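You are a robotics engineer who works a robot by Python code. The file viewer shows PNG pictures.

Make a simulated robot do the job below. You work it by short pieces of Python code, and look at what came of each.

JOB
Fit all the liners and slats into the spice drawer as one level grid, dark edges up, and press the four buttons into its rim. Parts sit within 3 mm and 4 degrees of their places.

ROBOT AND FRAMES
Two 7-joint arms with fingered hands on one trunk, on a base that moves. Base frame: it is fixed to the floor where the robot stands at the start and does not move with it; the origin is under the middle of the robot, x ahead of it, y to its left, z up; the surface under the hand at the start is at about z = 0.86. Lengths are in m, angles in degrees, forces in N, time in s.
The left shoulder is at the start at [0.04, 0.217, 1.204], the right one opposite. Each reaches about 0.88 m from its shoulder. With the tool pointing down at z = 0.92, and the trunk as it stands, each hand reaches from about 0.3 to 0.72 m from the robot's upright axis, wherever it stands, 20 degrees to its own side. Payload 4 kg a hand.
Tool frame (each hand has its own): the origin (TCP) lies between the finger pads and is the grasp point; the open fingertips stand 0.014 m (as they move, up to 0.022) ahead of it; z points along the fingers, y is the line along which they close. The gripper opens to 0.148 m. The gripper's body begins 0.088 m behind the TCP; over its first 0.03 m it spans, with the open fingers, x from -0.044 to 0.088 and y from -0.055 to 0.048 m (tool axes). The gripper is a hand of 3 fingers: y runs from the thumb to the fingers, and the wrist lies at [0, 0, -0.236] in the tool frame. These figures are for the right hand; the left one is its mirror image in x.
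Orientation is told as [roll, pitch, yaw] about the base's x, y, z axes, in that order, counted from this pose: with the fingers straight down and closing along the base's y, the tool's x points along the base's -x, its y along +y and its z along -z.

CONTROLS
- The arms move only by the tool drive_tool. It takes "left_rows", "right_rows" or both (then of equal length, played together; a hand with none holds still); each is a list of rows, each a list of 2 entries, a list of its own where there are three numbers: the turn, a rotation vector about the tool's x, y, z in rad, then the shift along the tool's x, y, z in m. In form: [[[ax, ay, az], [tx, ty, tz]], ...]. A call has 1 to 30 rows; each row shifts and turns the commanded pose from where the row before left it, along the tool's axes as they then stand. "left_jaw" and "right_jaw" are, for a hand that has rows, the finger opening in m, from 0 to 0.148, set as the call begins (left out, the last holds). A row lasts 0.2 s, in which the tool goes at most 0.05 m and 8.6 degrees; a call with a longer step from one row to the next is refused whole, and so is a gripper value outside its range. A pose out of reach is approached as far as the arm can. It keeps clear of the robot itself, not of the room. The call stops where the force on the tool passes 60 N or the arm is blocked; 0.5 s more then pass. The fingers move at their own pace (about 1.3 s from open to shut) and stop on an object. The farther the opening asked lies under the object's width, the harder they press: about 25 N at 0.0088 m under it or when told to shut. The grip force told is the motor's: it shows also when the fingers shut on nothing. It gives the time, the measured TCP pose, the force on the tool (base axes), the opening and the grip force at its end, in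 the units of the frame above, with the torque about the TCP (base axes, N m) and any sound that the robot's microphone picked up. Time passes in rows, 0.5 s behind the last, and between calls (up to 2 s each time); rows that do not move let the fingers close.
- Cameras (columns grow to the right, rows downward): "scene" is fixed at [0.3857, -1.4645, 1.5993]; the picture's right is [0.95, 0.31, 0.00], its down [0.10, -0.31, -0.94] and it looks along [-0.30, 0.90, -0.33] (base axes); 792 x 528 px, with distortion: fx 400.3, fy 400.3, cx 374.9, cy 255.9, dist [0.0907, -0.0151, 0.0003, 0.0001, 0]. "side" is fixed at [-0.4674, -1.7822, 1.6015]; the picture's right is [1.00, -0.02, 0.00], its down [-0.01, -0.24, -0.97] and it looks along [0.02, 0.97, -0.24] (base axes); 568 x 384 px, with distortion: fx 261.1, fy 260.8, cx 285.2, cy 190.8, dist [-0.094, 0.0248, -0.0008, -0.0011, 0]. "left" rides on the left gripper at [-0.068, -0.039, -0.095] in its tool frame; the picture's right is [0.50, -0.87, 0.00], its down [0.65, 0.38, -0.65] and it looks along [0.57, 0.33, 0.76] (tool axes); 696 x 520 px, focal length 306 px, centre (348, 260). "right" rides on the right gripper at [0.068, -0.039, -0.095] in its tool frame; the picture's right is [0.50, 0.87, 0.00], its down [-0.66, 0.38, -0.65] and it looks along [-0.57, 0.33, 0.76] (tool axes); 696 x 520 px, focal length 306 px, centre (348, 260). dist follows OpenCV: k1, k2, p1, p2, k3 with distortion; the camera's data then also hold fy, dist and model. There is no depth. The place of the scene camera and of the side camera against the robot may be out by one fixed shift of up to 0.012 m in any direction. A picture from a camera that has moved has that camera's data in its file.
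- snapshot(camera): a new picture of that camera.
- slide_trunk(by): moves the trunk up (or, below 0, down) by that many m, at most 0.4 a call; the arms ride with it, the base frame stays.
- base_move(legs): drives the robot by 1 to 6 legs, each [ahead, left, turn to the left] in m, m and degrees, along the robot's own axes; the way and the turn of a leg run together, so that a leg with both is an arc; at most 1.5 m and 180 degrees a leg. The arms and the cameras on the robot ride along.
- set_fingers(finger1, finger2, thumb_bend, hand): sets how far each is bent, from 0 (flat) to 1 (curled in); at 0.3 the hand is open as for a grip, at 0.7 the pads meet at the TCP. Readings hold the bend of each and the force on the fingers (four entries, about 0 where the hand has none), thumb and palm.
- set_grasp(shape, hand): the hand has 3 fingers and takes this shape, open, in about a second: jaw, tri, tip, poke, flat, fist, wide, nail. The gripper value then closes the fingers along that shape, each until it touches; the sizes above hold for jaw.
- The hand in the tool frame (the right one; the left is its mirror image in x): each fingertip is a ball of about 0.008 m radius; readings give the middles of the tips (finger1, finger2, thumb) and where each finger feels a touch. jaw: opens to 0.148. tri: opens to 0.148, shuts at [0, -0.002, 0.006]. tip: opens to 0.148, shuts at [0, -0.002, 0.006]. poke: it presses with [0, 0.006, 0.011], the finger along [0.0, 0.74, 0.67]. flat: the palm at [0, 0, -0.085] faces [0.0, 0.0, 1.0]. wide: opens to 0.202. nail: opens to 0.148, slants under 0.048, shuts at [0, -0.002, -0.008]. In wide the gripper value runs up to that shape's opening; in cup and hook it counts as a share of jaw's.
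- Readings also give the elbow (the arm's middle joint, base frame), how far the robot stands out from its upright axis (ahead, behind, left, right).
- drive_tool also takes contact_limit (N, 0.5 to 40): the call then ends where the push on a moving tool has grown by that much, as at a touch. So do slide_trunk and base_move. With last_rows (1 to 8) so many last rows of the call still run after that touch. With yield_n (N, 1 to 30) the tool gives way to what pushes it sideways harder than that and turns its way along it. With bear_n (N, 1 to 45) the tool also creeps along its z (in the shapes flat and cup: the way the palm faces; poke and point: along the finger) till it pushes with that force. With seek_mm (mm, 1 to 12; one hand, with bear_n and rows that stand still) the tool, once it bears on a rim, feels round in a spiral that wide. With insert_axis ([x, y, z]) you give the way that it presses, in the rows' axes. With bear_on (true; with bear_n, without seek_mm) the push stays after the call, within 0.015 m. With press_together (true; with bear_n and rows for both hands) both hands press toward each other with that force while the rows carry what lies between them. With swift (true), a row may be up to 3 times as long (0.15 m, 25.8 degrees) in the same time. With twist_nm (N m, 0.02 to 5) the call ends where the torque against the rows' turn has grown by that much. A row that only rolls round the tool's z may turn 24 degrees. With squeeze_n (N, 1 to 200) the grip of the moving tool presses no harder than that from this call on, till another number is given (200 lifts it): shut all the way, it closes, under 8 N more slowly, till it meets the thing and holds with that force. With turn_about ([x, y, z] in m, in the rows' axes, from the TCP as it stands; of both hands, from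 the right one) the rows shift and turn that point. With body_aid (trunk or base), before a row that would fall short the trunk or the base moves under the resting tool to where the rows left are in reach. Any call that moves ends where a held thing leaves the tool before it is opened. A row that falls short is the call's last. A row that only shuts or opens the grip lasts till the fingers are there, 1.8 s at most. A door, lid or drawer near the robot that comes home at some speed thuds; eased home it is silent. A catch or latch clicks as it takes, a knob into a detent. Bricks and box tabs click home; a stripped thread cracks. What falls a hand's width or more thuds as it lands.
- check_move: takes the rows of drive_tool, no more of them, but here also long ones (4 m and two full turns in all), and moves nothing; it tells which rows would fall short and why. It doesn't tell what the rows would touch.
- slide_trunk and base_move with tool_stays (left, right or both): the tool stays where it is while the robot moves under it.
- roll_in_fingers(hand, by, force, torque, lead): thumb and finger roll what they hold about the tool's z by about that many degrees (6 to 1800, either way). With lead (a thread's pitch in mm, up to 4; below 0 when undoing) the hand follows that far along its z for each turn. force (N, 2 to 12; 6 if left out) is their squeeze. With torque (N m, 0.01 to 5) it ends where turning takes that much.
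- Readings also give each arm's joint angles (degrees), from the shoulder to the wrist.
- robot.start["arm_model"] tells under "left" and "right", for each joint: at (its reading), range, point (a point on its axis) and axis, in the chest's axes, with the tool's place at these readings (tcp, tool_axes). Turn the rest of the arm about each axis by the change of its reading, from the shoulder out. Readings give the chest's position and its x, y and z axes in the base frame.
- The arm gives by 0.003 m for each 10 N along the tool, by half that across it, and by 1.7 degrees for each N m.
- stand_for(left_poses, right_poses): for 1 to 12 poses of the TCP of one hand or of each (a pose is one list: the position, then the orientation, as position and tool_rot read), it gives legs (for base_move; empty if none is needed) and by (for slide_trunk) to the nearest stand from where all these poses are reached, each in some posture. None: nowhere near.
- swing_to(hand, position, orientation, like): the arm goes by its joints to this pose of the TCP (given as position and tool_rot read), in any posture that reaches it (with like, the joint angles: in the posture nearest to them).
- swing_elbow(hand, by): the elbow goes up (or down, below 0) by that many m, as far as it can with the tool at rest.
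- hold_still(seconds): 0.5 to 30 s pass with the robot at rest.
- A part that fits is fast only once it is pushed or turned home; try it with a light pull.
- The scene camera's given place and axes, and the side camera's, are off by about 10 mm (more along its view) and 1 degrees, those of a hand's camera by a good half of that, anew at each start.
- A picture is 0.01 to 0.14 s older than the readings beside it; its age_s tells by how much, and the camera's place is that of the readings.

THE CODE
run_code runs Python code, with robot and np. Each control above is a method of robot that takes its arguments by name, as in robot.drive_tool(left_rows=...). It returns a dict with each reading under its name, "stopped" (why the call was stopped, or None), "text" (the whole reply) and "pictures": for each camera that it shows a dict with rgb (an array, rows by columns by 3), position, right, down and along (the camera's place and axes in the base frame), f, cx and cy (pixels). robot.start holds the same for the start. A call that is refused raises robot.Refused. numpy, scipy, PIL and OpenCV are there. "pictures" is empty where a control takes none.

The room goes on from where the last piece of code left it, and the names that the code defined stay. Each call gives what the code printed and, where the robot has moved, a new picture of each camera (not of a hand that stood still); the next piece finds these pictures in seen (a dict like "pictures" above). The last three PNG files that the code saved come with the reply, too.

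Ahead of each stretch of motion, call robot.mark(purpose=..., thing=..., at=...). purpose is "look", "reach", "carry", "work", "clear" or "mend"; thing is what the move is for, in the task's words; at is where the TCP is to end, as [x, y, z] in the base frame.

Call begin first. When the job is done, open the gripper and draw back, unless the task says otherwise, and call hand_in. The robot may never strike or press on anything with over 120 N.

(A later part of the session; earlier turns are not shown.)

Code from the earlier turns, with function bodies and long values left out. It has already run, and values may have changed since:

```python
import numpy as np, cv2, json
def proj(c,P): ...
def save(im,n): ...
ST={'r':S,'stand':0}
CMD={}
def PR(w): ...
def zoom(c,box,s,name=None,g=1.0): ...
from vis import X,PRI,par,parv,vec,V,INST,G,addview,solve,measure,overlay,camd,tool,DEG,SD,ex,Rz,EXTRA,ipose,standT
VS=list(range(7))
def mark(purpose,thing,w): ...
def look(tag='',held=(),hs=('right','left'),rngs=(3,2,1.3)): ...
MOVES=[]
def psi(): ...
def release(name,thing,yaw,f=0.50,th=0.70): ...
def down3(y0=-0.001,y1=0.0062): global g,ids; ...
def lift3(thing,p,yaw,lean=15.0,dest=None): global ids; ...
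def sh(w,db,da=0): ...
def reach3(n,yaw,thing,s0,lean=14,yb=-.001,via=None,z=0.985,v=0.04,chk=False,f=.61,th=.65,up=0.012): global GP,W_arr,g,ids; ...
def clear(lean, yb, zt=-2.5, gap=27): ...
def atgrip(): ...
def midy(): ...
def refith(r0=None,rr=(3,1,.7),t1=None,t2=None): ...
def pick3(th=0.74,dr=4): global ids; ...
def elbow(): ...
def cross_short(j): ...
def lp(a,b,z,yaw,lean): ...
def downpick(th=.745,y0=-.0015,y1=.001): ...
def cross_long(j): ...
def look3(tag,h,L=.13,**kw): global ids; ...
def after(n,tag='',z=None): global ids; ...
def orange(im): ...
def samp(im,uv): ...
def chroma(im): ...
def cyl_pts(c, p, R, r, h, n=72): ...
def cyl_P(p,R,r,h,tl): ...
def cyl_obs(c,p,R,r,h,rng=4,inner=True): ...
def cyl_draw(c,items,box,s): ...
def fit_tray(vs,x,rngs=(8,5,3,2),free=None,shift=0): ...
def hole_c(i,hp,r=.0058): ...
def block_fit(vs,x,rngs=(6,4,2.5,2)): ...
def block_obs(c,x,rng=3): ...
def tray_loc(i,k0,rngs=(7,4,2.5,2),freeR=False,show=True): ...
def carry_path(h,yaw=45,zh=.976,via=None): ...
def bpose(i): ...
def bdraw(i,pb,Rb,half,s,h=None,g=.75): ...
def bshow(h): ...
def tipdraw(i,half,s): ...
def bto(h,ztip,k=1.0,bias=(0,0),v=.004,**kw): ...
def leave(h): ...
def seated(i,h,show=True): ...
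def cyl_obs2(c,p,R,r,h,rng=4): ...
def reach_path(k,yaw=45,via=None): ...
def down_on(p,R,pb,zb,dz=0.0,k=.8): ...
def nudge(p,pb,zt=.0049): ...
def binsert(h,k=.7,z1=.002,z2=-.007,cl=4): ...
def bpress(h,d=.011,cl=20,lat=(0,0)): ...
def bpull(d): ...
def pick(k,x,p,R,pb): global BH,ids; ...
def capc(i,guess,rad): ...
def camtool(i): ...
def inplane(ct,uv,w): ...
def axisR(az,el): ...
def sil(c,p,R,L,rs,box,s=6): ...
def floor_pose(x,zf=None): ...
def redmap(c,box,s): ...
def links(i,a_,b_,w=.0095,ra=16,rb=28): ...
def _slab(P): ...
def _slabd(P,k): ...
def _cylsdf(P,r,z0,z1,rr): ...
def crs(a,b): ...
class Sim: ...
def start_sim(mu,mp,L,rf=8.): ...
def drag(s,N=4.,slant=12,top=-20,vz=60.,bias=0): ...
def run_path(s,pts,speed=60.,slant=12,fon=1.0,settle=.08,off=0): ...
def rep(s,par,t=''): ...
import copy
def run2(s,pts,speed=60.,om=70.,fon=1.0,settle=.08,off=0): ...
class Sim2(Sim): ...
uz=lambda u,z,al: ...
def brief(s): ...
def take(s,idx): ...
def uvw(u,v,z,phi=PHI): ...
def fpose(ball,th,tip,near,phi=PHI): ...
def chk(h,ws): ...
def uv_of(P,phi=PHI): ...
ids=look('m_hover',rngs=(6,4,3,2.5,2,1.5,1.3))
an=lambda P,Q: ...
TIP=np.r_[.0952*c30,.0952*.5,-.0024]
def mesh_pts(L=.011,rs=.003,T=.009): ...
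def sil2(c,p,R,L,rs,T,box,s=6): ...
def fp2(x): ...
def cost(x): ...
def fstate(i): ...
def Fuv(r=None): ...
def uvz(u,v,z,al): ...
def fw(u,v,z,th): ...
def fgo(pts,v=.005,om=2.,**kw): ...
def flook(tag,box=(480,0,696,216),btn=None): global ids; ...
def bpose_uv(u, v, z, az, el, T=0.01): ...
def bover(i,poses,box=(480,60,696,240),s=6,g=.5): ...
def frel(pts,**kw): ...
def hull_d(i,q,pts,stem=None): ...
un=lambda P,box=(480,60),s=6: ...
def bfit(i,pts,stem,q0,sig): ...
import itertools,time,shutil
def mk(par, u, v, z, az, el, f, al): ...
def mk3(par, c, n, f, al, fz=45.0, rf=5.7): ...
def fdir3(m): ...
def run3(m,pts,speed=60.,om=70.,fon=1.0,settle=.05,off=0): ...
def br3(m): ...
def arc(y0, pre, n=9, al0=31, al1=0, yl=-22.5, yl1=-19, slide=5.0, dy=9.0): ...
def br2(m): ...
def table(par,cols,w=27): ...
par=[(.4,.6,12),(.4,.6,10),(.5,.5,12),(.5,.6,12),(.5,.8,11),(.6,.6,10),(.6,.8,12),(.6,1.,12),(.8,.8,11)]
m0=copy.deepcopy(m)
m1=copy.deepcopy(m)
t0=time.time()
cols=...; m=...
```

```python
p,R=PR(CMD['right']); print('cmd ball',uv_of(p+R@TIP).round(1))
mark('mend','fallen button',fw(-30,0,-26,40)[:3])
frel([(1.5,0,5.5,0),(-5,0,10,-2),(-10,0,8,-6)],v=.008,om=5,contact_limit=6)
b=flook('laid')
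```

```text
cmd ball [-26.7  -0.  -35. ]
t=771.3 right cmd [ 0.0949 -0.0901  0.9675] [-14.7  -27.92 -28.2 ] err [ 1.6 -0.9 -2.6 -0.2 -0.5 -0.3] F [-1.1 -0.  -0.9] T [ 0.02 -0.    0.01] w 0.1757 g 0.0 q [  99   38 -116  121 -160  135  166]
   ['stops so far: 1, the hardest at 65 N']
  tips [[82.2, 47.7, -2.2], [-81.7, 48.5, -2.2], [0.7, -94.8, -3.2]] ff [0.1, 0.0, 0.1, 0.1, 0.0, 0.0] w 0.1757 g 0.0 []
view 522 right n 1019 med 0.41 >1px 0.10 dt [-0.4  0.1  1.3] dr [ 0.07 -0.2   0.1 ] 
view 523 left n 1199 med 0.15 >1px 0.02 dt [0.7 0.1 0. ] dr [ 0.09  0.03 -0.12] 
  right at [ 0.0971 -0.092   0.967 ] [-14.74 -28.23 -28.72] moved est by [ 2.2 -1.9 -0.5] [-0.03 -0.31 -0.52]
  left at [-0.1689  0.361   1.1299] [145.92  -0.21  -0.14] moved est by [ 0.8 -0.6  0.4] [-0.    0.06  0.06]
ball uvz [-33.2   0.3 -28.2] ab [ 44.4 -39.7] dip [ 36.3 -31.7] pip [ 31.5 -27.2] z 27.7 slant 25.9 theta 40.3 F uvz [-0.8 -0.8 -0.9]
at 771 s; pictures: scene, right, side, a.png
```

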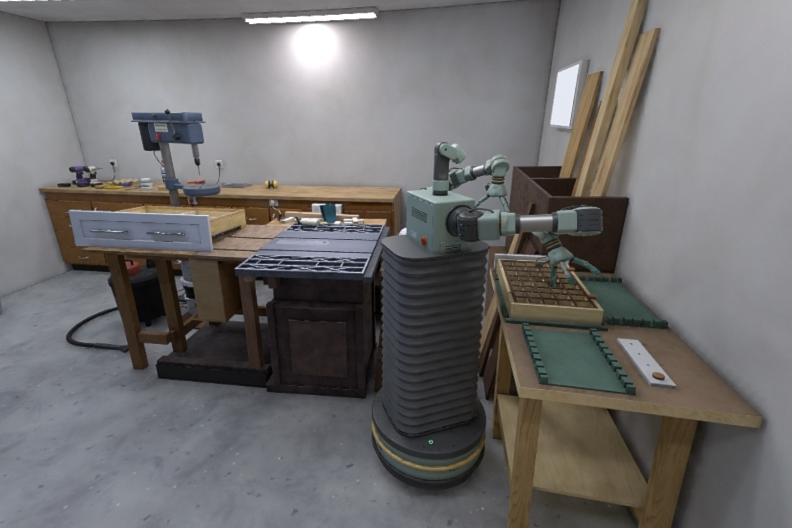

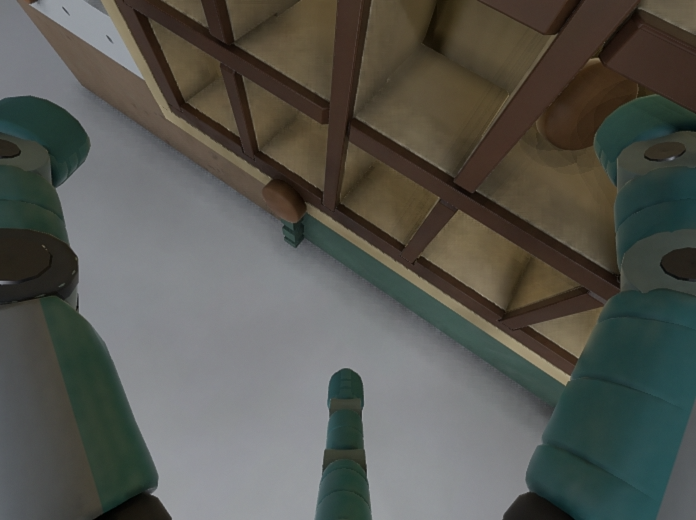

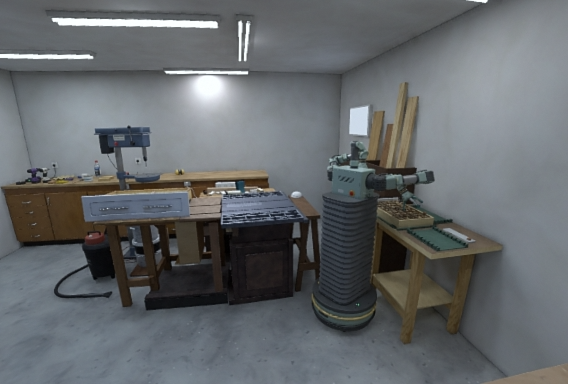

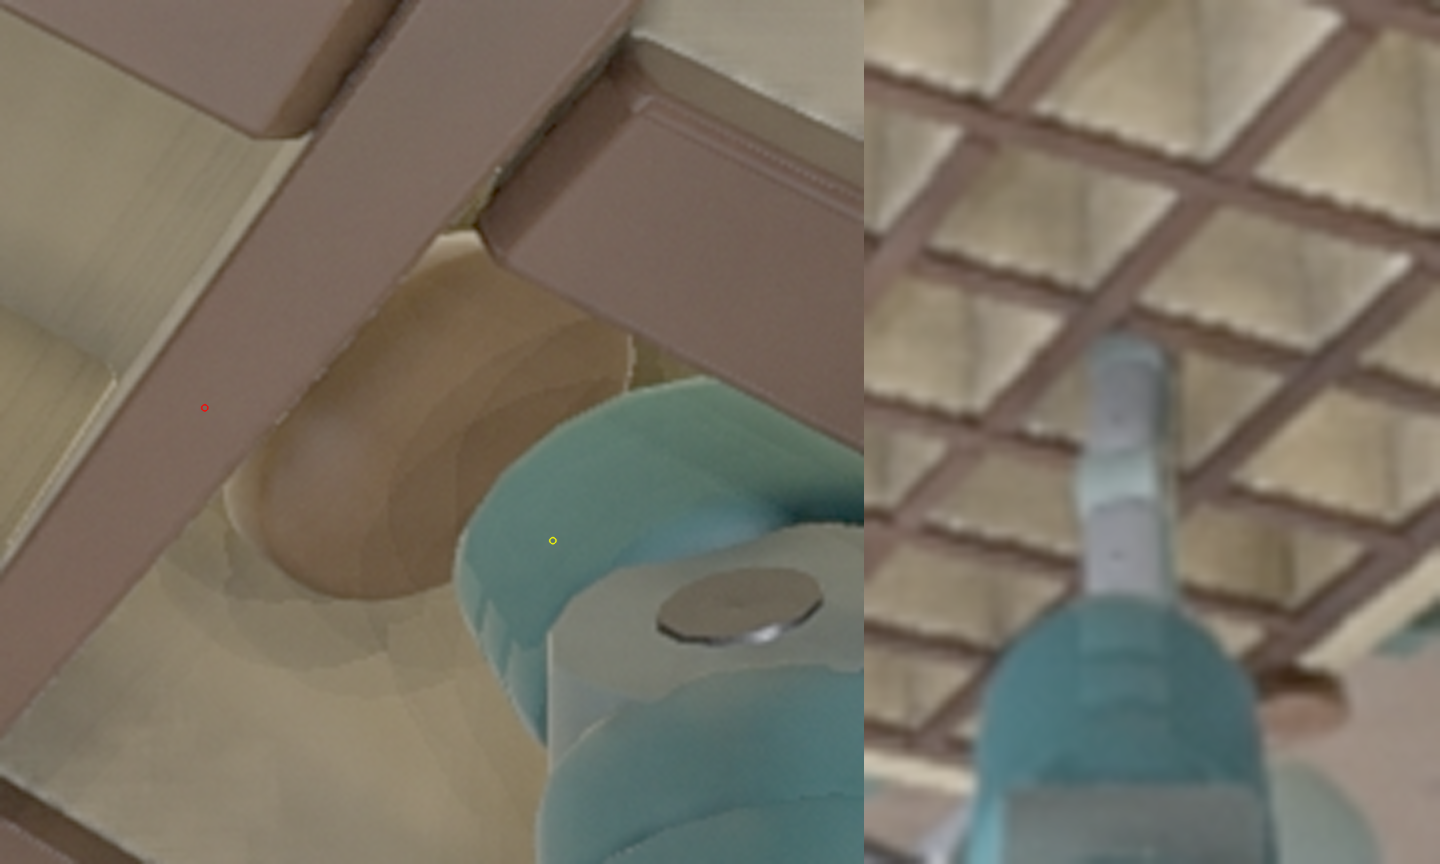

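```python
def zp(P,box=(480,0),s=4): return [((x+.5)/s-.5+box[0],(y+.5)/s-.5+box[1]) for x,y in P]
q=bfit(ids[0],zp([(225,480),(240,535),(290,578),(370,598),(440,585),(628,380),(630,335),(440,238),(478,232)]),None,(-17,0,-49,0,40),np.array([3,1.5,2,8,15]))
save(bover(ids[0],[q,(-16.9,0,-49.7,0,42.5)],box=(500,30,696,200),s=6),'a.png')
```

```text
522 u,v,z,az,el [-16.9   0.6 -52.8  -4.3  48. ] res [ 0.4   0.   -0.5   0.9  -0.25 -0.3   0.5   0.35 -0.3 ] sd [0.1 0.4 0.6 3.1 1.7]
at 771 s; pictures: a.png
```

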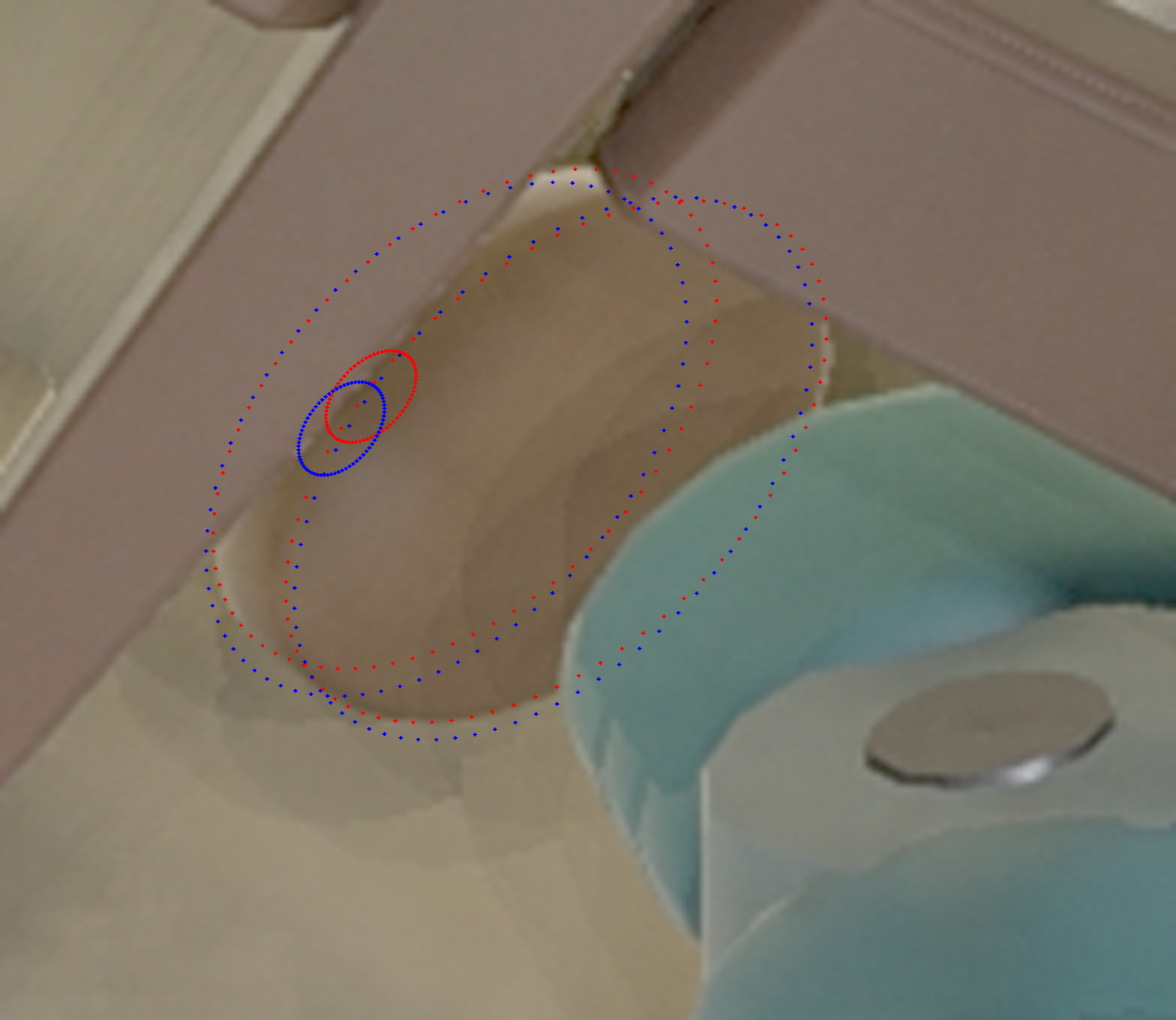

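```python
ws=[fw(-38,.8,-34,35),fw(-42,1,-44,32),fw(-42,1,-52.5,31)]; chk('right',ws)
fgo([(-38,.8,-34,35),(-42,1,-44,32),(-42,1,-52.5,31)],v=.014,om=7,contact_limit=4)
b=flook('behind')
```

```text
1 | every row is in reach
t=773.4 right cmd [ 0.0975 -0.0914  0.93  ] [-14.74 -21.68 -22.16] err [-1.7  0.9 -2.7 -0.4 -0.3  0.2] F [ 0.5 -0.4  0.4] T [0.04 0.02 0.02] w 0.1757 g 0.1 q [  92   44 -109  119 -158  126  166]
   ['stops so far: 1, the hardest at 65 N']
  tips [[83.1, 48.1, -2.8], [-81.7, 48.5, -2.2], [0.7, -94.8, -3.2]] ff [0.7, 0.0, 0.1, 0.0, 0.1, 0.0] w 0.1757 g 0.1 [('right_touch', [[0.0896, 0.0514, 0.0028], None, None])]
view 524 right n 1131 med 0.59 >1px 0.20 dt [ 0.6  0.1 -0.5] dr [ 0.04 -0.   -0.16] 
view 525 left n 1179 med 0.15 >1px 0.02 dt [ 0.7  0.1 -0. ] dr [ 0.08  0.03 -0.11] 
  right at [ 0.0972 -0.0909  0.9286] [-15.25 -21.92 -21.91] moved est by [-0.3  0.5 -1.3] [-0.51 -0.24  0.25]
  left at [-0.1689  0.3608  1.1299] [145.92  -0.21  -0.14] moved est by [-0.  -0.1  0. ] [-0.  0. -0.]
ball uvz [-42.5   1.8 -53.8] ab [ 38.9 -32. ] dip [ 33.6 -26.8] pip [ 32.7 -25.9] z 4.2 slant 16.6 theta 31.0 F uvz [0.7 0.1 0.4]
at 773 s; pictures: scene, right, side, a.png
```

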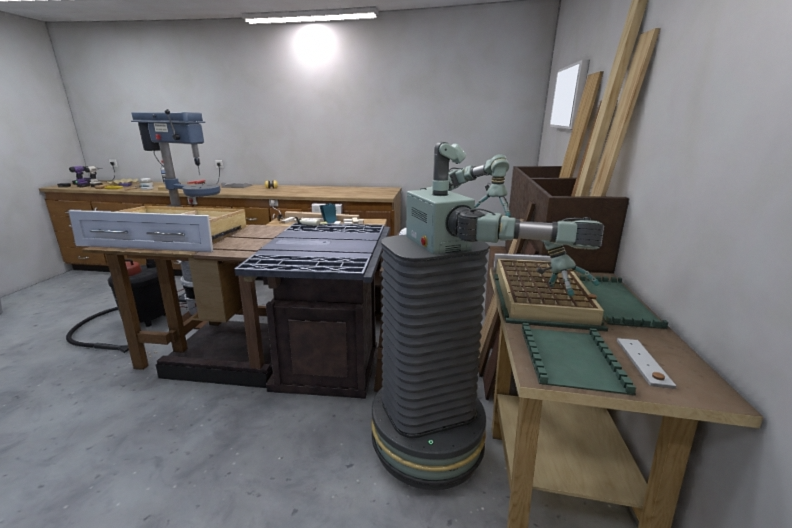

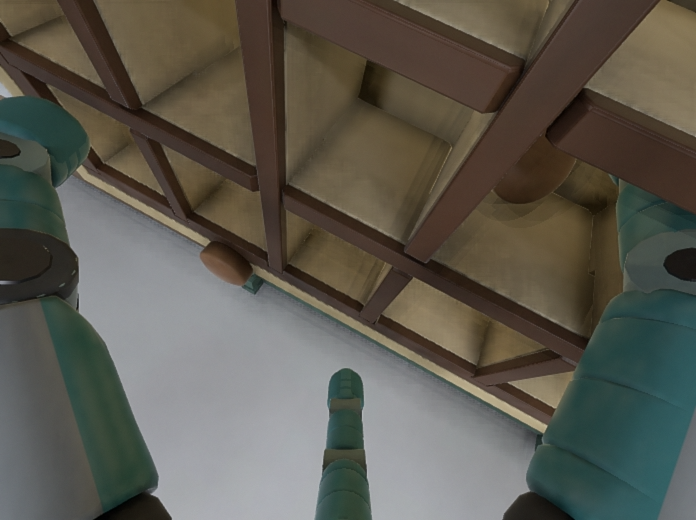

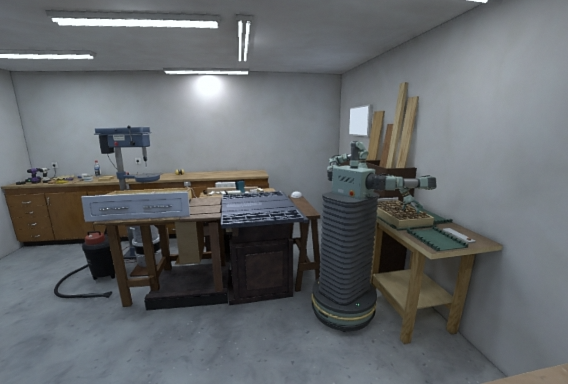

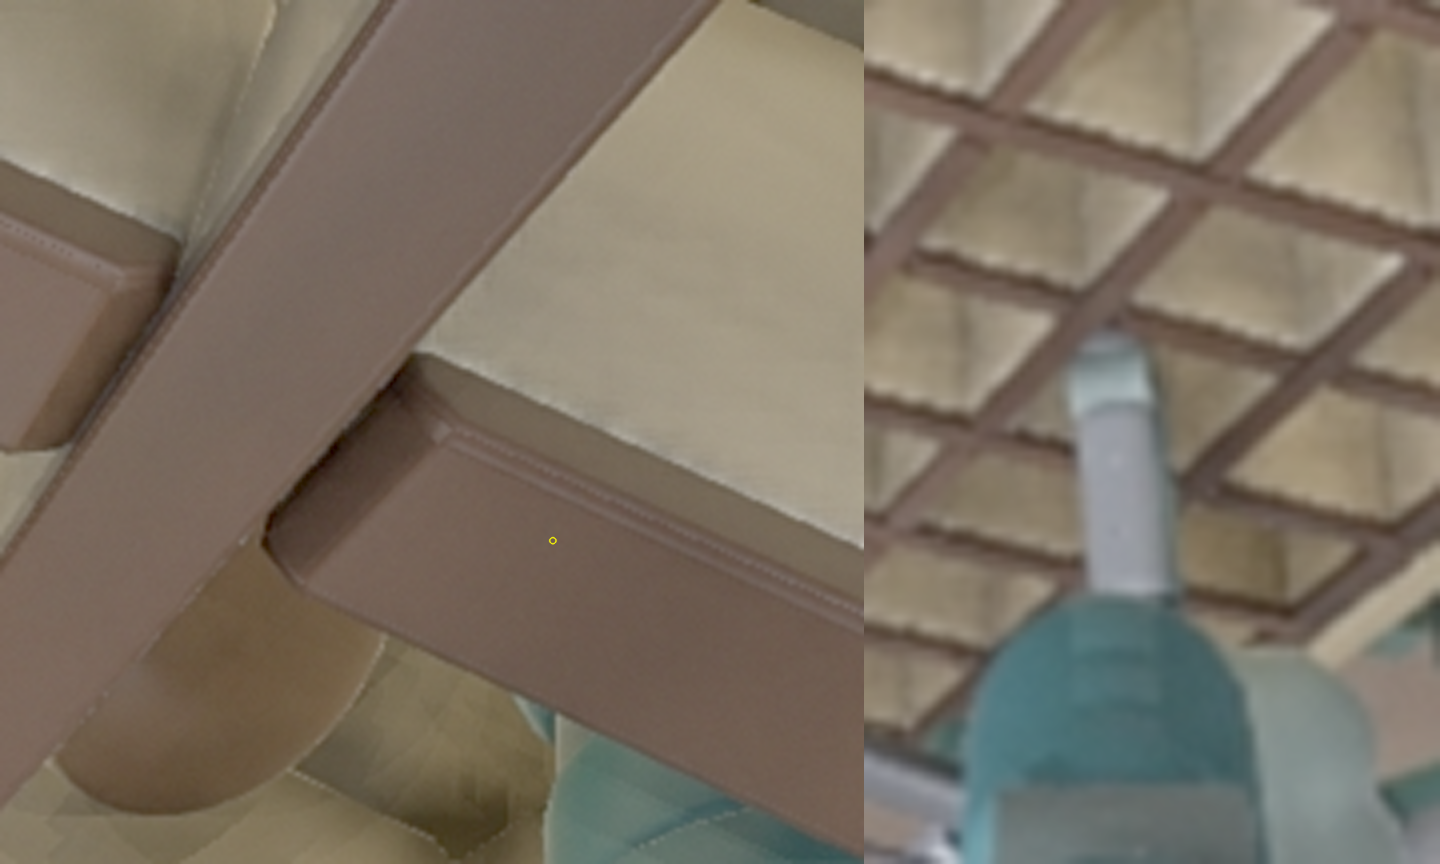

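```python
def flook(tag,box=(456,40,696,280),s=4):
    global ids
    ids=look(tag,rngs=(5,3.5,2.5,2,1.5,1.3)); b=fstate(ids[0]); c=camd(ids[0]); box=np.array(box); im=zoom(c,box,s,g=.55).copy()
    f=lambda P: tuple(int(round(x*16)) for x in (proj(c,P)-box[:2]+.5)*s-.5)
    for q in ((0,0,0),(0,0,-60)): cv2.circle(im,f(uvw(*q)),50,(255,0,0),1,cv2.LINE_AA,4)
    cv2.circle(im,f(uvw(*b)),50,(255,255,0),1,cv2.LINE_AA,4)
    u=proj(camd(ids[1]),uvw(-20,0,0)).astype(int); iml=zoom(camd(ids[1]),(u[0]-36,u[1]-60,u[0]+36,u[1]+60),8,g=.7)
    save(np.hstack([im,iml[:im.shape[0]]]),'a.png'); return b
def zp(P,box=(456,40),s=4): return [((x+.5)/s-.5+box[0],(y+.5)/s-.5+box[1]) for x,y in P]
frel([(2.5,-1.4,0.2,0),(6.5,-1.6,0.2,0)],v=.004,om=5,contact_limit=3)
b=flook('touch')
```

```text
t=774.9 right cmd [ 0.1007 -0.0966  0.9288] [-15.25 -21.92 -21.91] err [-1.   1.1 -1.2  0.2  0.  -0.1] F [-1.3  0.8 -0.3] T [0.03 0.03 0.02] w 0.1753 g 0.1 q [  92   45 -110  119 -157  125  167]
   ['stops so far: 1, the hardest at 65 N']
  tips [[83.1, 48.1, -2.8], [-81.7, 48.5, -2.2], [0.7, -94.8, -3.2]] ff [0.6, 0.0, 0.0, 0.0, 0.0, 0.1] w 0.1753 g 0.1 [('right_touch', [[0.0793, 0.046, 0.0019], None, None])]
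view 526 right n 1167 med 0.48 >1px 0.16 dt [-0.1 -0.3  0.5] dr [ 0.08 -0.07 -0.19] 
view 527 left n 1177 med 0.15 >1px 0.02 dt [0.6 0.  0. ] dr [ 0.08  0.03 -0.11] 
  right at [ 0.1009 -0.097   0.9285] [-15.24 -21.83 -21.93] moved est by [ 0.2 -0.4 -0.3] [ 0.01  0.09 -0.02]
  left at [-0.169   0.3609  1.1299] [145.93  -0.21  -0.14] moved est by [-0.1  0.  -0. ] [ 0.01  0.   -0.  ]
ball uvz [-35.7   0.1 -53.9] ab [ 42.6 -38.1] dip [ 37.3 -32.9] pip [ 36.3 -32.1] z 4.2 slant 16.5 theta 30.9 F uvz [-1.5 -0.4 -0.3]
at 775 s; pictures: scene, right, side, a.png
```

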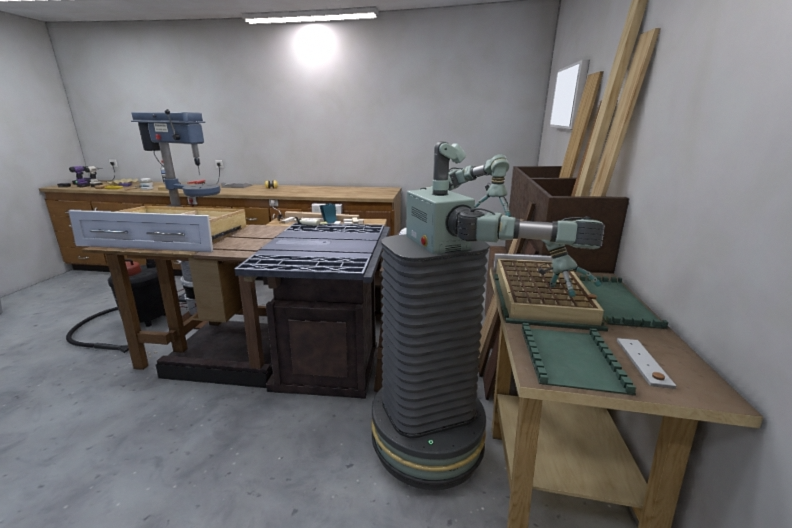

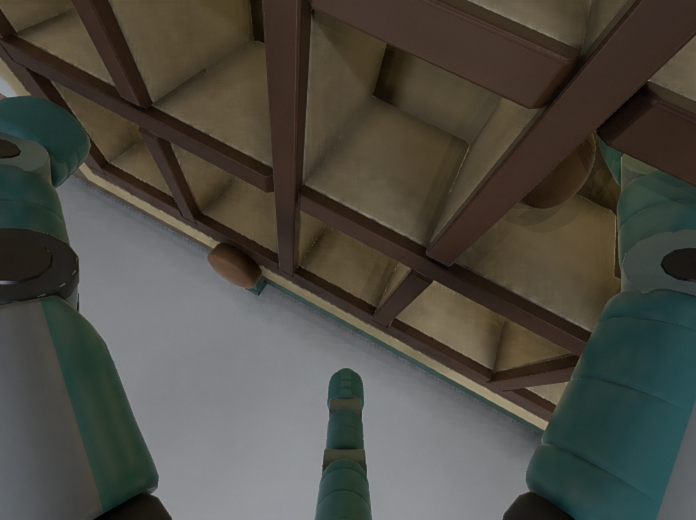

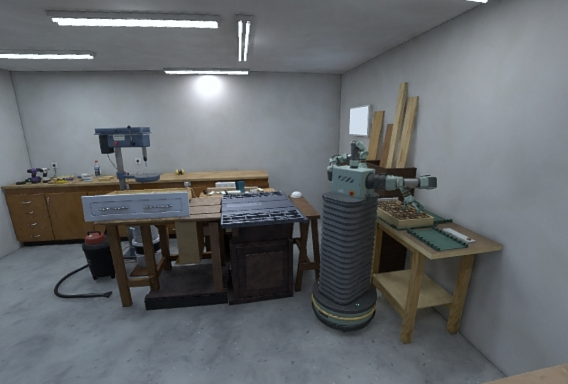

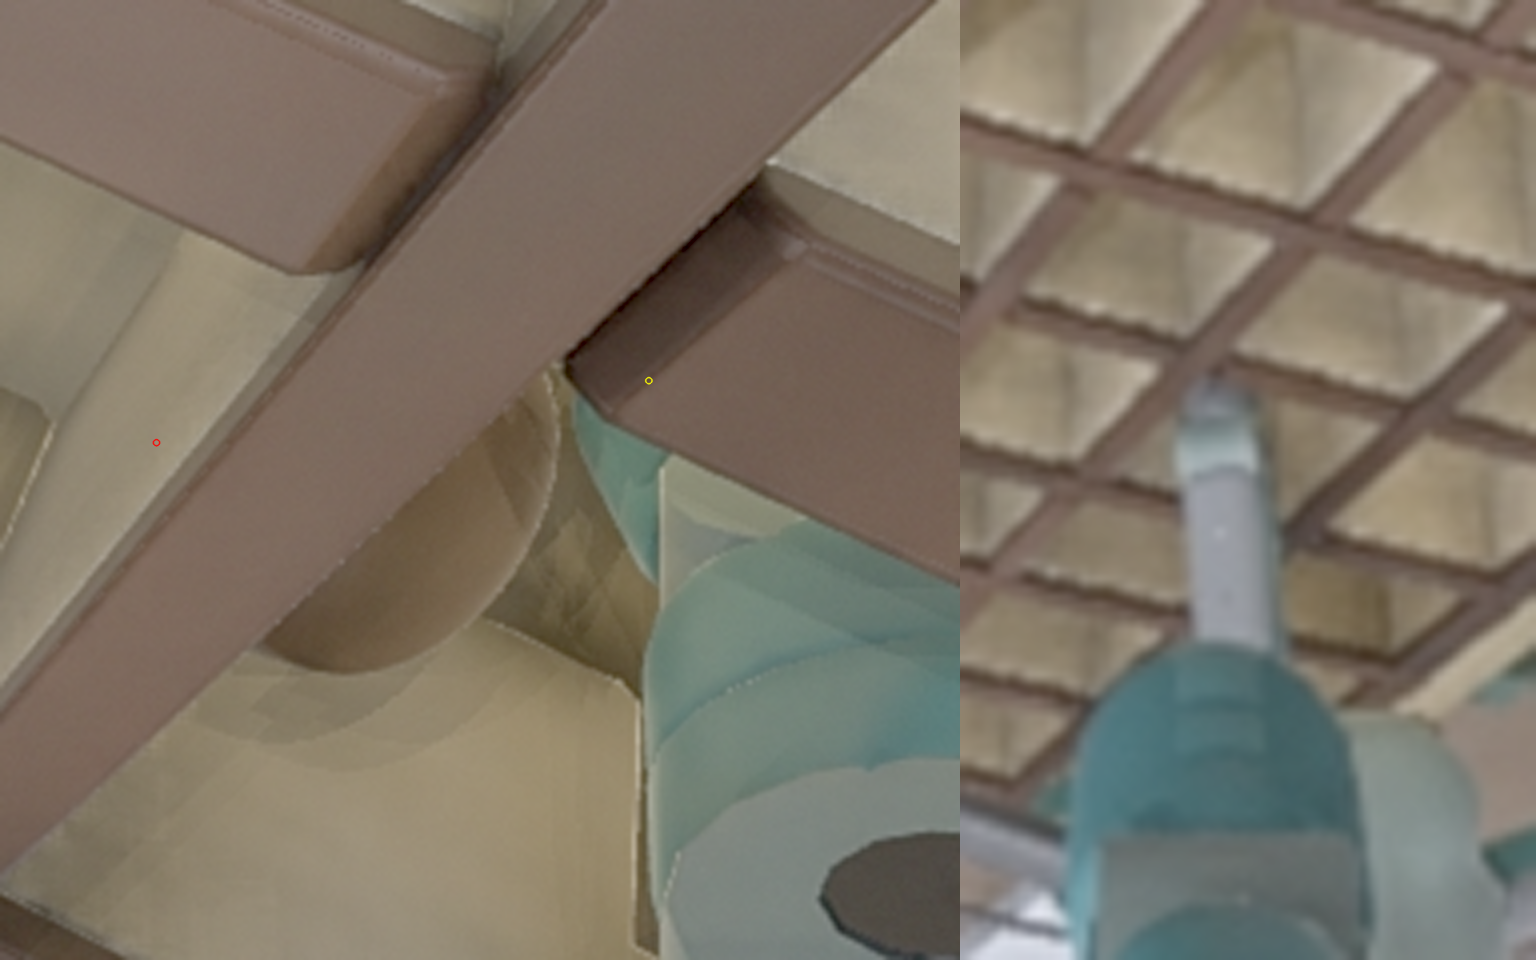

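```python
q1=bfit(524,zp([(52,765),(110,802),(180,814),(250,802),(305,762),(355,702),(385,640)],(480,0)),None,(-17,0,-50.5,0,45),np.array([1,1,1,5,8]))
q2=bfit(526,zp([(262,645),(300,668),(350,673),(420,658),(490,612),(535,535),(556,450),(552,385)]),None,(-17,0,-50.5,0,45),np.array([1,1,1,5,8]))
for i,pts in ((524,zp([(52,765),(110,802),(180,814),(250,802),(305,762),(355,702),(385,640)],(480,0))),(526,zp([(262,645),(300,668),(350,673),(420,658),(490,612),(535,535),(556,450),(552,385)]))):
    for el in (25,30,35,40,45,50):
        print(i,el,hull_d(i,(-14*np.sqrt(1+np.sin(el*DEG)**2),0,-60+14*np.cos(el*DEG),0,el),pts).round(1))
save(bover(526,[q2,q1],box=(500,100,696,240),s=6),'a.png')
```

```text
524 u,v,z,az,el [-17.2   0.6 -50.5   3.8  44.4] res [ 0.4  -0.55  1.05 -0.85 -0.35  0.1   0.4 ] sd [0.2 0.6 0.7 3.4 1.7]
526 u,v,z,az,el [-14.6   1.9 -50.1  10.8  36.7] res [ 1.85 -1.35  0.15  0.2  -1.3   0.05  0.55  0.45] sd [0.2 0.6 0.7 2.9 2.2]
524 25 [  4.9   3.8   4.1  -1.1  -4.8  -9.2 -12.2]
524 30 [ 5.   2.9  3.8 -1.  -3.7 -6.8 -9. ]
524 35 [ 4.2  2.   3.  -1.1 -2.8 -4.6 -5.9]
524 40 [ 2.6  0.9  2.  -1.4 -2.2 -2.8 -3.2]
524 45 [ 0.5  0.2  0.8 -2.  -1.8 -1.3 -0.6]
524 50 [-1.8 -0.6 -0.8 -2.9 -1.6  0.1  1.6]
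526 25 [ 2.7 -1.   0.1  0.9 -3.1 -3.8 -3.2 -1.7]
526 30 [ 1.3 -1.9  0.1  0.6 -2.1 -1.1  0.6  2.4]
526 35 [-0.4 -2.8 -0.1  0.  -1.4  1.2  4.2  6.3]
526 40 [-2.2 -3.7 -1.  -0.7 -1.   3.2  7.5 10.4]
526 45 [-4.  -4.4 -2.2 -1.8 -0.8  4.8 10.3 14. ]
526 50 [-5.4 -5.2 -3.8 -3.  -0.9  5.9 12.9 17.1]
at 775 s; pictures: a.png
```

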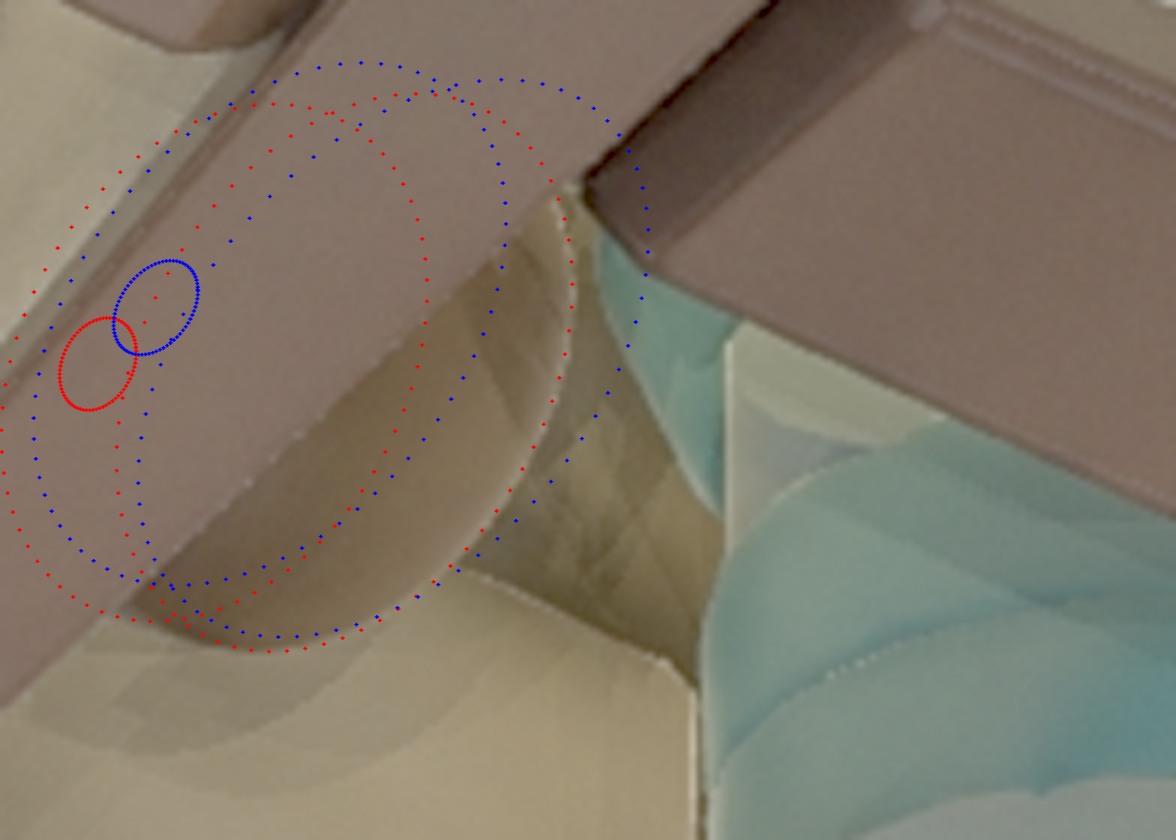

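```python
print(type(VS),len(VS)); print(VS[526].keys() if hasattr(VS[526],'keys') else type(VS[526]))
print(ST.keys())
for i in range(496,528):
    try:
        if VS[i].get('cam',VS[i].get('h'))!='right' and 'right' not in str({k:v for k,v in VS[i].items() if isinstance(v,str)}): continue
        p,R=tool(i); print(i,uv_of(p+R@TIP).round(1),'th %.1f'%np.degrees(np.arccos(-R[2,2])),{k:v for k,v in VS[i].items() if isinstance(v,str)})
    except Exception as e: print(i,e)
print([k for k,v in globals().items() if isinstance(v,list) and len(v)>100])
```

```text
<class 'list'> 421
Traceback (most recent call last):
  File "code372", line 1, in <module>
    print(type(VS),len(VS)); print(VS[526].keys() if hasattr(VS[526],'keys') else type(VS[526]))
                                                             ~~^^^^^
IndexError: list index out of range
at 775 s; pictures: none, as the robot has not moved
```

```python
for i in range(498,528):
    if i in V and V[i].get('hand',V[i].get('h',''))in('right',) or (i in V and 'right' in [x for x in V[i].values() if isinstance(x,str)]):
        p,R=tool(i); print(i,uv_of(p+R@TIP).round(1),'th %.1f'%np.degrees(np.arccos(-R[2,2])),[x for x in V[i].values() if isinstance(x,str)])
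for mv in MOVES[-10:]:
    P=mv['path']; a=PR(mv['w0']); e=PR(P[-1]); r1=mv['r1']
    print(mv['v0'],uv_of(a[0]+a[1]@TIP).round(1),'->',uv_of(e[0]+e[1]@TIP).round(1),'F',Fuv(r1).round(1),'ff',r1['right_finger forces'][0],'tip',(np.array(r1['right_fingertips'][0])*1e3).round(1),r1.get('right_touch'),mv['stopped'])
```

```text
498 [ 346.3 -279.7  -44.7] th 0.2 ['right', 'b2_grip']
500 [-116.5  -92.2   71.2] th 0.2 ['right', 'b2_over']
502 [-114.   -92.9   71. ] th 0.1 ['right', 'lost1']
504 [-46.    5.8  24.4] th 32.3 ['right', 'm_hover']
506 [-46.    3.1 -23.4] th 29.6 ['right', 'm_in1']
508 [-45.2   3.5 -52.9] th 29.8 ['right', 'm_floor']
510 [-46.8   3.  -54.3] th 29.6 ['right', 'm_floor2']
512 [-29.8   2.6 -52.8] th 35.4 ['right', 'm_push']
514 [-26.    0.8 -55.1] th 45.9 ['right', 'm_push2']
516 [-26.3   0.1 -45.5] th 45.9 ['right', 'm_up1']
518 [-27.2  -0.1 -34.7] th 45.6 ['right', 'm_up2']
520 [-26.7  -0.  -35. ] th 45.7 ['right', 'now']
522 [-33.2   0.3 -28.2] th 40.3 ['right', 'laid']
524 [-42.5   1.8 -53.8] th 31.0 ['right', 'behind']
526 [-35.7   0.1 -53.9] th 30.9 ['right', 'touch']
506 [-46.    5.8  24.4] -> [-46.3   4.  -22. ] F [-0.4  0.4 -1.1] ff 0.0 tip [82.4 48.  -2.2] None None
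508 [-46.    3.1 -23.4] -> [-45.3   3.8 -53.5] F [-0.4 -0.8  0.5] ff 0.0 tip [82.4 48.  -2.2] None None
510 [-45.2   3.5 -52.9] -> [-44.2   4.  -57. ] F [-0.   0.9  0.2] ff 0.3 tip [83.4 48.2 -3.2] None stopped in row 5 (right hand): the force on the tool changed by as much as was asked; the commanded pose now lies on the row's line, as far along as the tool got
512 [-46.8   3.  -54.3] -> [-29.    0.5 -54. ] F [-1.8  0.1  1.3] ff 2.2 tip [83.2 48.3 -2.5] [[0.0854, 0.0474, 0.0018], None, None] None
514 [-29.8   2.6 -52.8] -> [-25.    0.8 -52.8] F [-5.6  0.6 -0.9] ff 4.9 tip [83.9 48.7 -4.3] [[0.0807, 0.0468, -0.0002], None, None] None
516 [-26.    0.8 -55.1] -> [-26.    0.8 -48.1] F [-6.2 -0.1 -2.2] ff 6.0 tip [82.9 47.7 -3.5] [[0.0801, 0.0457, 0.0025], None, None] None
518 [-26.3   0.1 -45.5] -> [-26.3   0.1 -36.5] F [-5.8 -1.3  0.3] ff 5.0 tip [81.3 46.5 -0.5] [[0.0796, 0.0472, 0.0044], None, None] None
522 [-26.7  -0.  -35. ] -> [-36.7  -0.  -27. ] F [-0.8 -0.8 -0.9] ff 0.1 tip [82.2 47.7 -2.2] None None
524 [-33.2   0.3 -28.2] -> [-42.    1.  -52.5] F [0.7 0.1 0.4] ff 0.7 tip [83.1 48.1 -2.8] [[0.0896, 0.0514, 0.0028], None, None] None
526 [-42.5   1.8 -53.8] -> [-36.    0.2 -53.6] F [-1.5 -0.4 -0.3] ff 0.6 tip [83.1 48.1 -2.8] [[0.0793, 0.046, 0.0019], None, None] None
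at 775 s; pictures: none, as the robot has not moved
```

```python
t0=time.time(); Sim2.T=9.
par=[(mw,mp_,L_) for L_ in (10,11,12) for mw in (.2,.25,.3,.35,.4,.5) for mp_ in (.4,.5,.7,1.) if mp_>=mw]
m=mk(par,-15.2,0,-46,0,0,(-30.2,0,-54.3),31); m.fz=45; m.g=.04; cols=[]
for pts in ([uz(-25.2,-54.3,31)],[uz(-25.2,-44.5,31)],[uz(-24.2,-34.5,31)]):
    run3(m,pts); cols.append(br2(m))
m=mk(par,-17.6,0,-49.4,0,44,(-41,0,-53.9),17); m.fz=45; m.g=.3; run3(m,[uz(-41,-53.9,17)],settle=.2); m.g=.04
for pts in ([uz(-35.3,-53.9,17)],):
    run3(m,pts); cols.append(br2(m))
table(par,cols); print(time.time()-t0)
```

```text
|u-15 v0 z-32 el330/-0 F0   |u-15 v0 z-23 el331/-0 F1   |u-15 v0 z-45 el25/-0 F0    
(0.25, 1.0, 10) u-15 v-0 z-42 el329/0 F0   |u-15 v-0 z-32 el330/0 F0   |u-15 v-0 z-23 el331/0 F1   |u-15 v0 z-45 el25/-0 F0    
(0.3, 0.4, 10) u-15 v0 z-42 el330/0 F0    |u-15 v0 z-33 el332/-0 F0   |u-15 v-0 z-23 el332/0 F2   |u-15 v0 z-47 el24/-0 F0    
(0.3, 0.5, 10) u-15 v0 z-42 el330/-0 F0   |u-15 v-0 z-33 el332/0 F0   |u-15 v-0 z-23 el332/0 F2   |u-15 v0 z-47 el25/-0 F0    
(0.3, 0.7, 10) u-15 v0 z-42 el330/-0 F0   |u-15 v0 z-33 el332/-0 F0   |u-15 v-0 z-23 el332/-0 F2  |u-15 v0 z-46 el29/-0 F0    
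(0.3, 1.0, 10) u-15 v-0 z-42 el330/0 F0   |u-15 v0 z-33 el332/-0 F0   |u-15 v-0 z-23 el332/0 F2   |u-15 v0 z-46 el29/-0 F0    
(0.35, 0.4, 10) u-15 v0 z-43 el333/-0 F0   |u-15 v0 z-34 el336/-0 F1   |u-15 v0 z-24 el334/-0 F2   |u-16 v0 z-50 el40/-0 F2    
(0.35, 0.5, 10) u-15 v-0 z-43 el333/0 F0   |u-15 v0 z-33 el336/-0 F1   |u-15 v0 z-23 el333/-0 F2   |u-16 v-0 z-50 el40/-0 F3   
(0.35, 0.7, 10) u-15 v-0 z-43 el333/0 F0   |u-15 v-0 z-33 el336/0 F1   |u-15 v-0 z-23 el333/0 F2   |u-16 v-0 z-50 el40/-0 F3   
(0.35, 1.0, 10) u-15 v-0 z-43 el333/0 F0   |u-15 v-0 z-33 el336/0 F1   |u-15 v-0 z-23 el333/0 F2   |u-16 v-0 z-50 el40/-0 F3   
(0.4, 0.4, 10) u-15 v-0 z-43 el336/0 F1   |u-15 v-0 z-34 el338/0 F1   |u-15 v-0 z-24 el337/0 F2   |u-17 v0 z-51 el46/-0 F4    
(0.4, 0.5, 10) u-15 v0 z-43 el336/-0 F1   |u-15 v0 z-34 el338/-0 F1   |u-15 v0 z-24 el337/-0 F2   |u-17 v0 z-51 el46/-0 F4    
(0.4, 0.7, 10) u-15 v-0 z-43 el336/0 F1   |u-15 v-0 z-34 el338/0 F1   |u-15 v-0 z-24 el337/0 F2   |u-17 v0 z-51 el46/-0 F4    
(0.4, 1.0, 10) u-15 v0 z-43 el336/0 F1    |u-15 v0 z-34 el338/-0 F1   |u-15 v-0 z-24 el337/0 F2   |u-17 v0 z-51 el46/-0 F4    
(0.5, 0.5, 10) u-14 v0 z-44 el347/0 F2    |u-14 v-0 z-35 el346/0 F2   |u-14 v0 z-26 el346/0 F3    |u-17 v0 z-51 el47/0 F4     
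(0.5, 0.7, 10) u-14 v0 z-44 el347/-0 F2   |u-14 v-0 z-35 el345/0 F2   |u-14 v0 z-26 el346/-0 F3   |u-17 v0 z-51 el47/0 F4     
(0.5, 1.0, 10) u-14 v0 z-44 el346/0 F2    |u-14 v0 z-35 el345/0 F2    |u-14 v0 z-26 el345/0 F3    |u-17 v0 z-51 el47/0 F4     
(0.2, 0.4, 11) u-15 v-0 z-42 el329/0 F0   |u-15 v0 z-32 el330/-0 F0   |u-15 v0 z-23 el329/-0 F1   |u-15 v-0 z-47 el24/0 F0    
(0.2, 0.5, 11) u-15 v-0 z-42 el329/0 F0   |u-15 v-0 z-32 el330/-0 F0  |u-15 v-0 z-22 el329/0 F1   |u-15 v-0 z-47 el22/0 F0    
(0.2, 0.7, 11) u-15 v0 z-42 el329/-0 F0   |u-15 v0 z-32 el330/-0 F0   |u-15 v0 z-22 el329/-0 F1   |u-15 v-0 z-45 el23/0 F0    
(0.2, 1.0, 11) u-15 v-0 z-42 el329/0 F0   |u-15 v0 z-32 el330/-0 F0   |u-15 v0 z-22 el329/-0 F1   |u-15 v-0 z-45 el24/0 F0    
(0.25, 0.4, 11) u-15 v-0 z-42 el329/0 F0   |u-15 v-0 z-32 el330/0 F0   |u-15 v-0 z-23 el331/0 F1   |u-15 v-0 z-47 el23/0 F0    
(0.25, 0.5, 11) u-15 v0 z-42 el329/-0 F0   |u-15 v-0 z-32 el330/0 F0   |u-15 v-0 z-23 el331/0 F1   |u-15 v-0 z-47 el22/0 F0    
(0.25, 0.7, 11) u-15 v0 z-42 el329/0 F0    |u-15 v0 z-32 el330/-0 F0   |u-15 v0 z-23 el331/-0 F1   |u-15 v-0 z-45 el25/0 F0    
(0.25, 1.0, 11) u-15 v0 z-42 el329/-0 F0   |u-15 v0 z-32 el330/-0 F0   |u-15 v0 z-23 el331/-0 F1   |u-15 v-0 z-45 el25/0 F0    
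(0.3, 0.4, 11) u-15 v-0 z-42 el330/0 F0   |u-15 v0 z-33 el332/-0 F0   |u-15 v0 z-23 el332/-0 F2   |u-15 v-0 z-47 el23/0 F0    
(0.3, 0.5, 11) u-15 v-0 z-42 el330/0 F0   |u-15 v0 z-33 el332/-0 F0   |u-15 v0 z-23 el332/-0 F2   |u-15 v-0 z-47 el24/0 F0    
(0.3, 0.7, 11) u-15 v0 z-42 el330/-0 F0   |u-15 v0 z-33 el332/-0 F0   |u-15 v0 z-23 el332/-0 F2   |u-15 v-0 z-46 el27/0 F0    
(0.3, 1.0, 11) u-15 v0 z-42 el330/-0 F0   |u-15 v0 z-33 el332/-0 F0   |u-15 v0 z-23 el332/-0 F2   |u-15 v-0 z-46 el27/0 F0    
(0.35, 0.4, 11) u-15 v0 z-43 el333/-0 F0   |u-15 v0 z-34 el336/-0 F1   |u-15 v0 z-24 el334/-0 F2   |u-15 v-0 z-48 el27/0 F0    
(0.35, 0.5, 11) u-15 v-0 z-43 el333/0 F0   |u-15 v0 z-33 el336/-0 F1   |u-15 v0 z-23 el333/-0 F2   |u-15 v-0 z-48 el27/0 F0    
(0.35, 0.7, 11) u-15 v-0 z-43 el333/0 F0   |u-15 v-0 z-33 el336/0 F1   |u-15 v-0 z-23 el333/0 F2   |u-15 v-0 z-47 el31/0 F0    
(0.35, 1.0, 11) u-15 v0 z-43 el333/-0 F0   |u-15 v-0 z-33 el336/0 F1   |u-15 v-0 z-23 el333/0 F2   |u-15 v-0 z-47 el31/0 F0    
(0.4, 0.4, 11) u-15 v0 z-43 el336/-0 F1   |u-15 v-0 z-34 el338/0 F1   |u-15 v-0 z-24 el337/0 F2   |u-16 v-0 z-49 el40/-0 F3   
(0.4, 0.5, 11) u-15 v0 z-43 el336/-0 F1   |u-15 v0 z-34 el338/-0 F1   |u-15 v0 z-24 el337/-0 F2   |u-16 v-0 z-50 el40/-0 F3   
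(0.4, 0.7, 11) u-15 v0 z-43 el336/0 F1    |u-15 v-0 z-34 el338/0 F1   |u-15 v0 z-24 el337/-0 F2   |u-16 v-0 z-50 el41/-0 F3   
(0.4, 1.0, 11) u-15 v-0 z-43 el336/0 F1   |u-15 v-0 z-34 el338/0 F1   |u-15 v-0 z-24 el337/0 F2   |u-16 v-0 z-50 el41/-0 F3   
(0.5, 0.5, 11) u-14 v0 z-44 el347/-0 F2   |u-14 v0 z-35 el346/-0 F2   |u-14 v0 z-26 el346/-0 F3   |u-17 v0 z-50 el43/0 F3     
(0.5, 0.7, 11) u-14 v-0 z-44 el347/0 F2   |u-14 v-0 z-35 el345/0 F2   |u-14 v-0 z-26 el346/0 F3   |u-17 v0 z-50 el43/0 F3     
(0.5, 1.0, 11) u-14 v-0 z-44 el346/0 F2   |u-14 v-0 z-35 el345/0 F2   |u-14 v-0 z-26 el345/0 F3   |u-17 v0 z-50 el43/0 F3     
(0.2, 0.4, 12) u-15 v-0 z-42 el329/0 F0   |u-15 v0 z-32 el329/-0 F0   |u-15 v0 z-23 el329/-0 F1   |u-15 v0 z-47 el25/-0 F0    
(0.2, 0.5, 12) u-15 v-0 z-42 el329/0 F0   |u-15 v0 z-32 el329/-0 F0   |u-15 v0 z-23 el329/-0 F1   |u-15 v0 z-47 el25/-0 F0    
(0.2, 0.7, 12) u-15 v0 z-42 el329/-0 F0   |u-15 v0 z-32 el329/-0 F0   |u-15 v0 z-22 el329/-0 F1   |u-15 v0 z-46 el24/-0 F0    
(0.2, 1.0, 12) u-15 v-0 z-42 el329/0 F0   |u-15 v-0 z-32 el329/0 F0   |u-15 v-0 z-22 el329/-0 F1  |u-15 v0 z-45 el25/-0 F0    
(0.25, 0.4, 12) u-15 v-0 z-42 el329/0 F0   |u-15 v-0 z-32 el330/0 F0   |u-15 v-0 z-23 el331/0 F1   |u-15 v0 z-47 el25/-0 F0    
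(0.25, 0.5, 12) u-15 v0 z-42 el329/0 F0    |u-15 v-0 z-32 el330/0 F0   |u-15 v-0 z-23 el331/0 F1   |u-15 v-0 z-47 el25/-0 F0   
(0.25, 0.7, 12) u-15 v0 z-42 el329/-0 F0   |u-15 v0 z-32 el330/-0 F0   |u-15 v0 z-23 el331/-0 F1   |u-15 v0 z-46 el24/-0 F0    
(0.25, 1.0, 12) u-15 v-0 z-42 el329/0 F0   |u-15 v-0 z-32 el330/0 F0   |u-15 v0 z-23 el331/-0 F1   |u-15 v0 z-46 el26/-0 F0    
(0.3, 0.4, 12) u-14 v0 z-44 el346/-0 F1   |u-15 v-0 z-33 el332/0 F0   |u-15 v-0 z-23 el332/0 F2   |u-15 v0 z-47 el25/-0 F0    
(0.3, 0.5, 12) u-14 v0 z-44 el345/-0 F1   |u-15 v0 z-33 el332/-0 F0   |u-15 v0 z-23 el332/-0 F1   |u-15 v0 z-47 el25/-0 F0    
(0.3, 0.7, 12) u-14 v0 z-44 el345/-0 F1   |u-15 v0 z-33 el332/-0 F0   |u-15 v0 z-23 el332/-0 F1   |u-15 v0 z-46 el26/-0 F0    
(0.3, 1.0, 12) u-14 v-0 z-44 el345/-0 F1  |u-15 v-0 z-33 el332/0 F0   |u-15 v-0 z-23 el332/0 F1   |u-15 v0 z-46 el27/-0 F0    
(0.35, 0.4, 12) u-15 v0 z-46 el358/0 F4    |u-14 v-0 z-42 el16/-0 F6   |u-15 v-0 z-42 el24/-0 F4   |u-15 v-0 z-48 el26/0 F0    
(0.35, 0.5, 12) u-15 v-0 z-46 el358/-0 F4  |u-14 v0 z-42 el16/0 F6     |u-15 v0 z-42 el25/0 F4     |u-15 v0 z-48 el26/-0 F0    
(0.35, 0.7, 12) u-15 v-0 z-46 el358/-0 F4  |u-14 v-0 z-42 el17/-0 F7   |u-15 v-0 z-41 el28/0 F4    |u-15 v-0 z-47 el27/0 F0    
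(0.35, 1.0, 12) u-15 v0 z-46 el358/-0 F4   |u-14 v-0 z-42 el17/-0 F7   |u-15 v-0 z-40 el31/-0 F6   |u-15 v-0 z-46 el29/0 F0    
(0.4, 0.4, 12) u-15 v-0 z-46 el358/-0 F4  |u-14 v-0 z-42 el16/-0 F6   |u-15 v0 z-42 el24/0 F4     |u-15 v0 z-48 el28/-0 F0    
(0.4, 0.5, 12) u-15 v0 z-46 el358/0 F4    |u-14 v-0 z-42 el16/-0 F6   |u-15 v-0 z-42 el25/-0 F4   |u-15 v0 z-48 el29/-0 F0    
(0.4, 0.7, 12) u-15 v-0 z-46 el358/0 F4   |u-14 v0 z-42 el17/0 F6     |u-15 v0 z-41 el28/-0 F4    |u-15 v0 z-48 el31/-0 F0    
(0.4, 1.0, 12) u-15 v-0 z-46 el358/-0 F4  |u-14 v0 z-42 el18/-0 F7    |u-15 v0 z-41 el32/-0 F6    |u-16 v0 z-48 el34/-0 F1    
(0.5, 0.5, 12) u-15 v-0 z-46 el358/-0 F4  |u-14 v0 z-42 el16/0 F6     |u-15 v0 z-42 el25/-0 F4    |u-16 v-0 z-49 el39/0 F2    
(0.5, 0.7, 12) u-15 v0 z-46 el358/-0 F4   |u-14 v0 z-42 el17/0 F6     |u-15 v0 z-41 el29/0 F4     |u-16 v0 z-49 el40/0 F2     
(0.5, 1.0, 12) u-15 v-0 z-46 el358/-0 F4  |u-14 v-0 z-42 el17/-0 F7   |u-15 v0 z-41 el33/-0 F6    |u-16 v-0 z-49 el40/-0 F2   
24.585036277770996
at 775 s; pictures: none, as the robot has not moved
```

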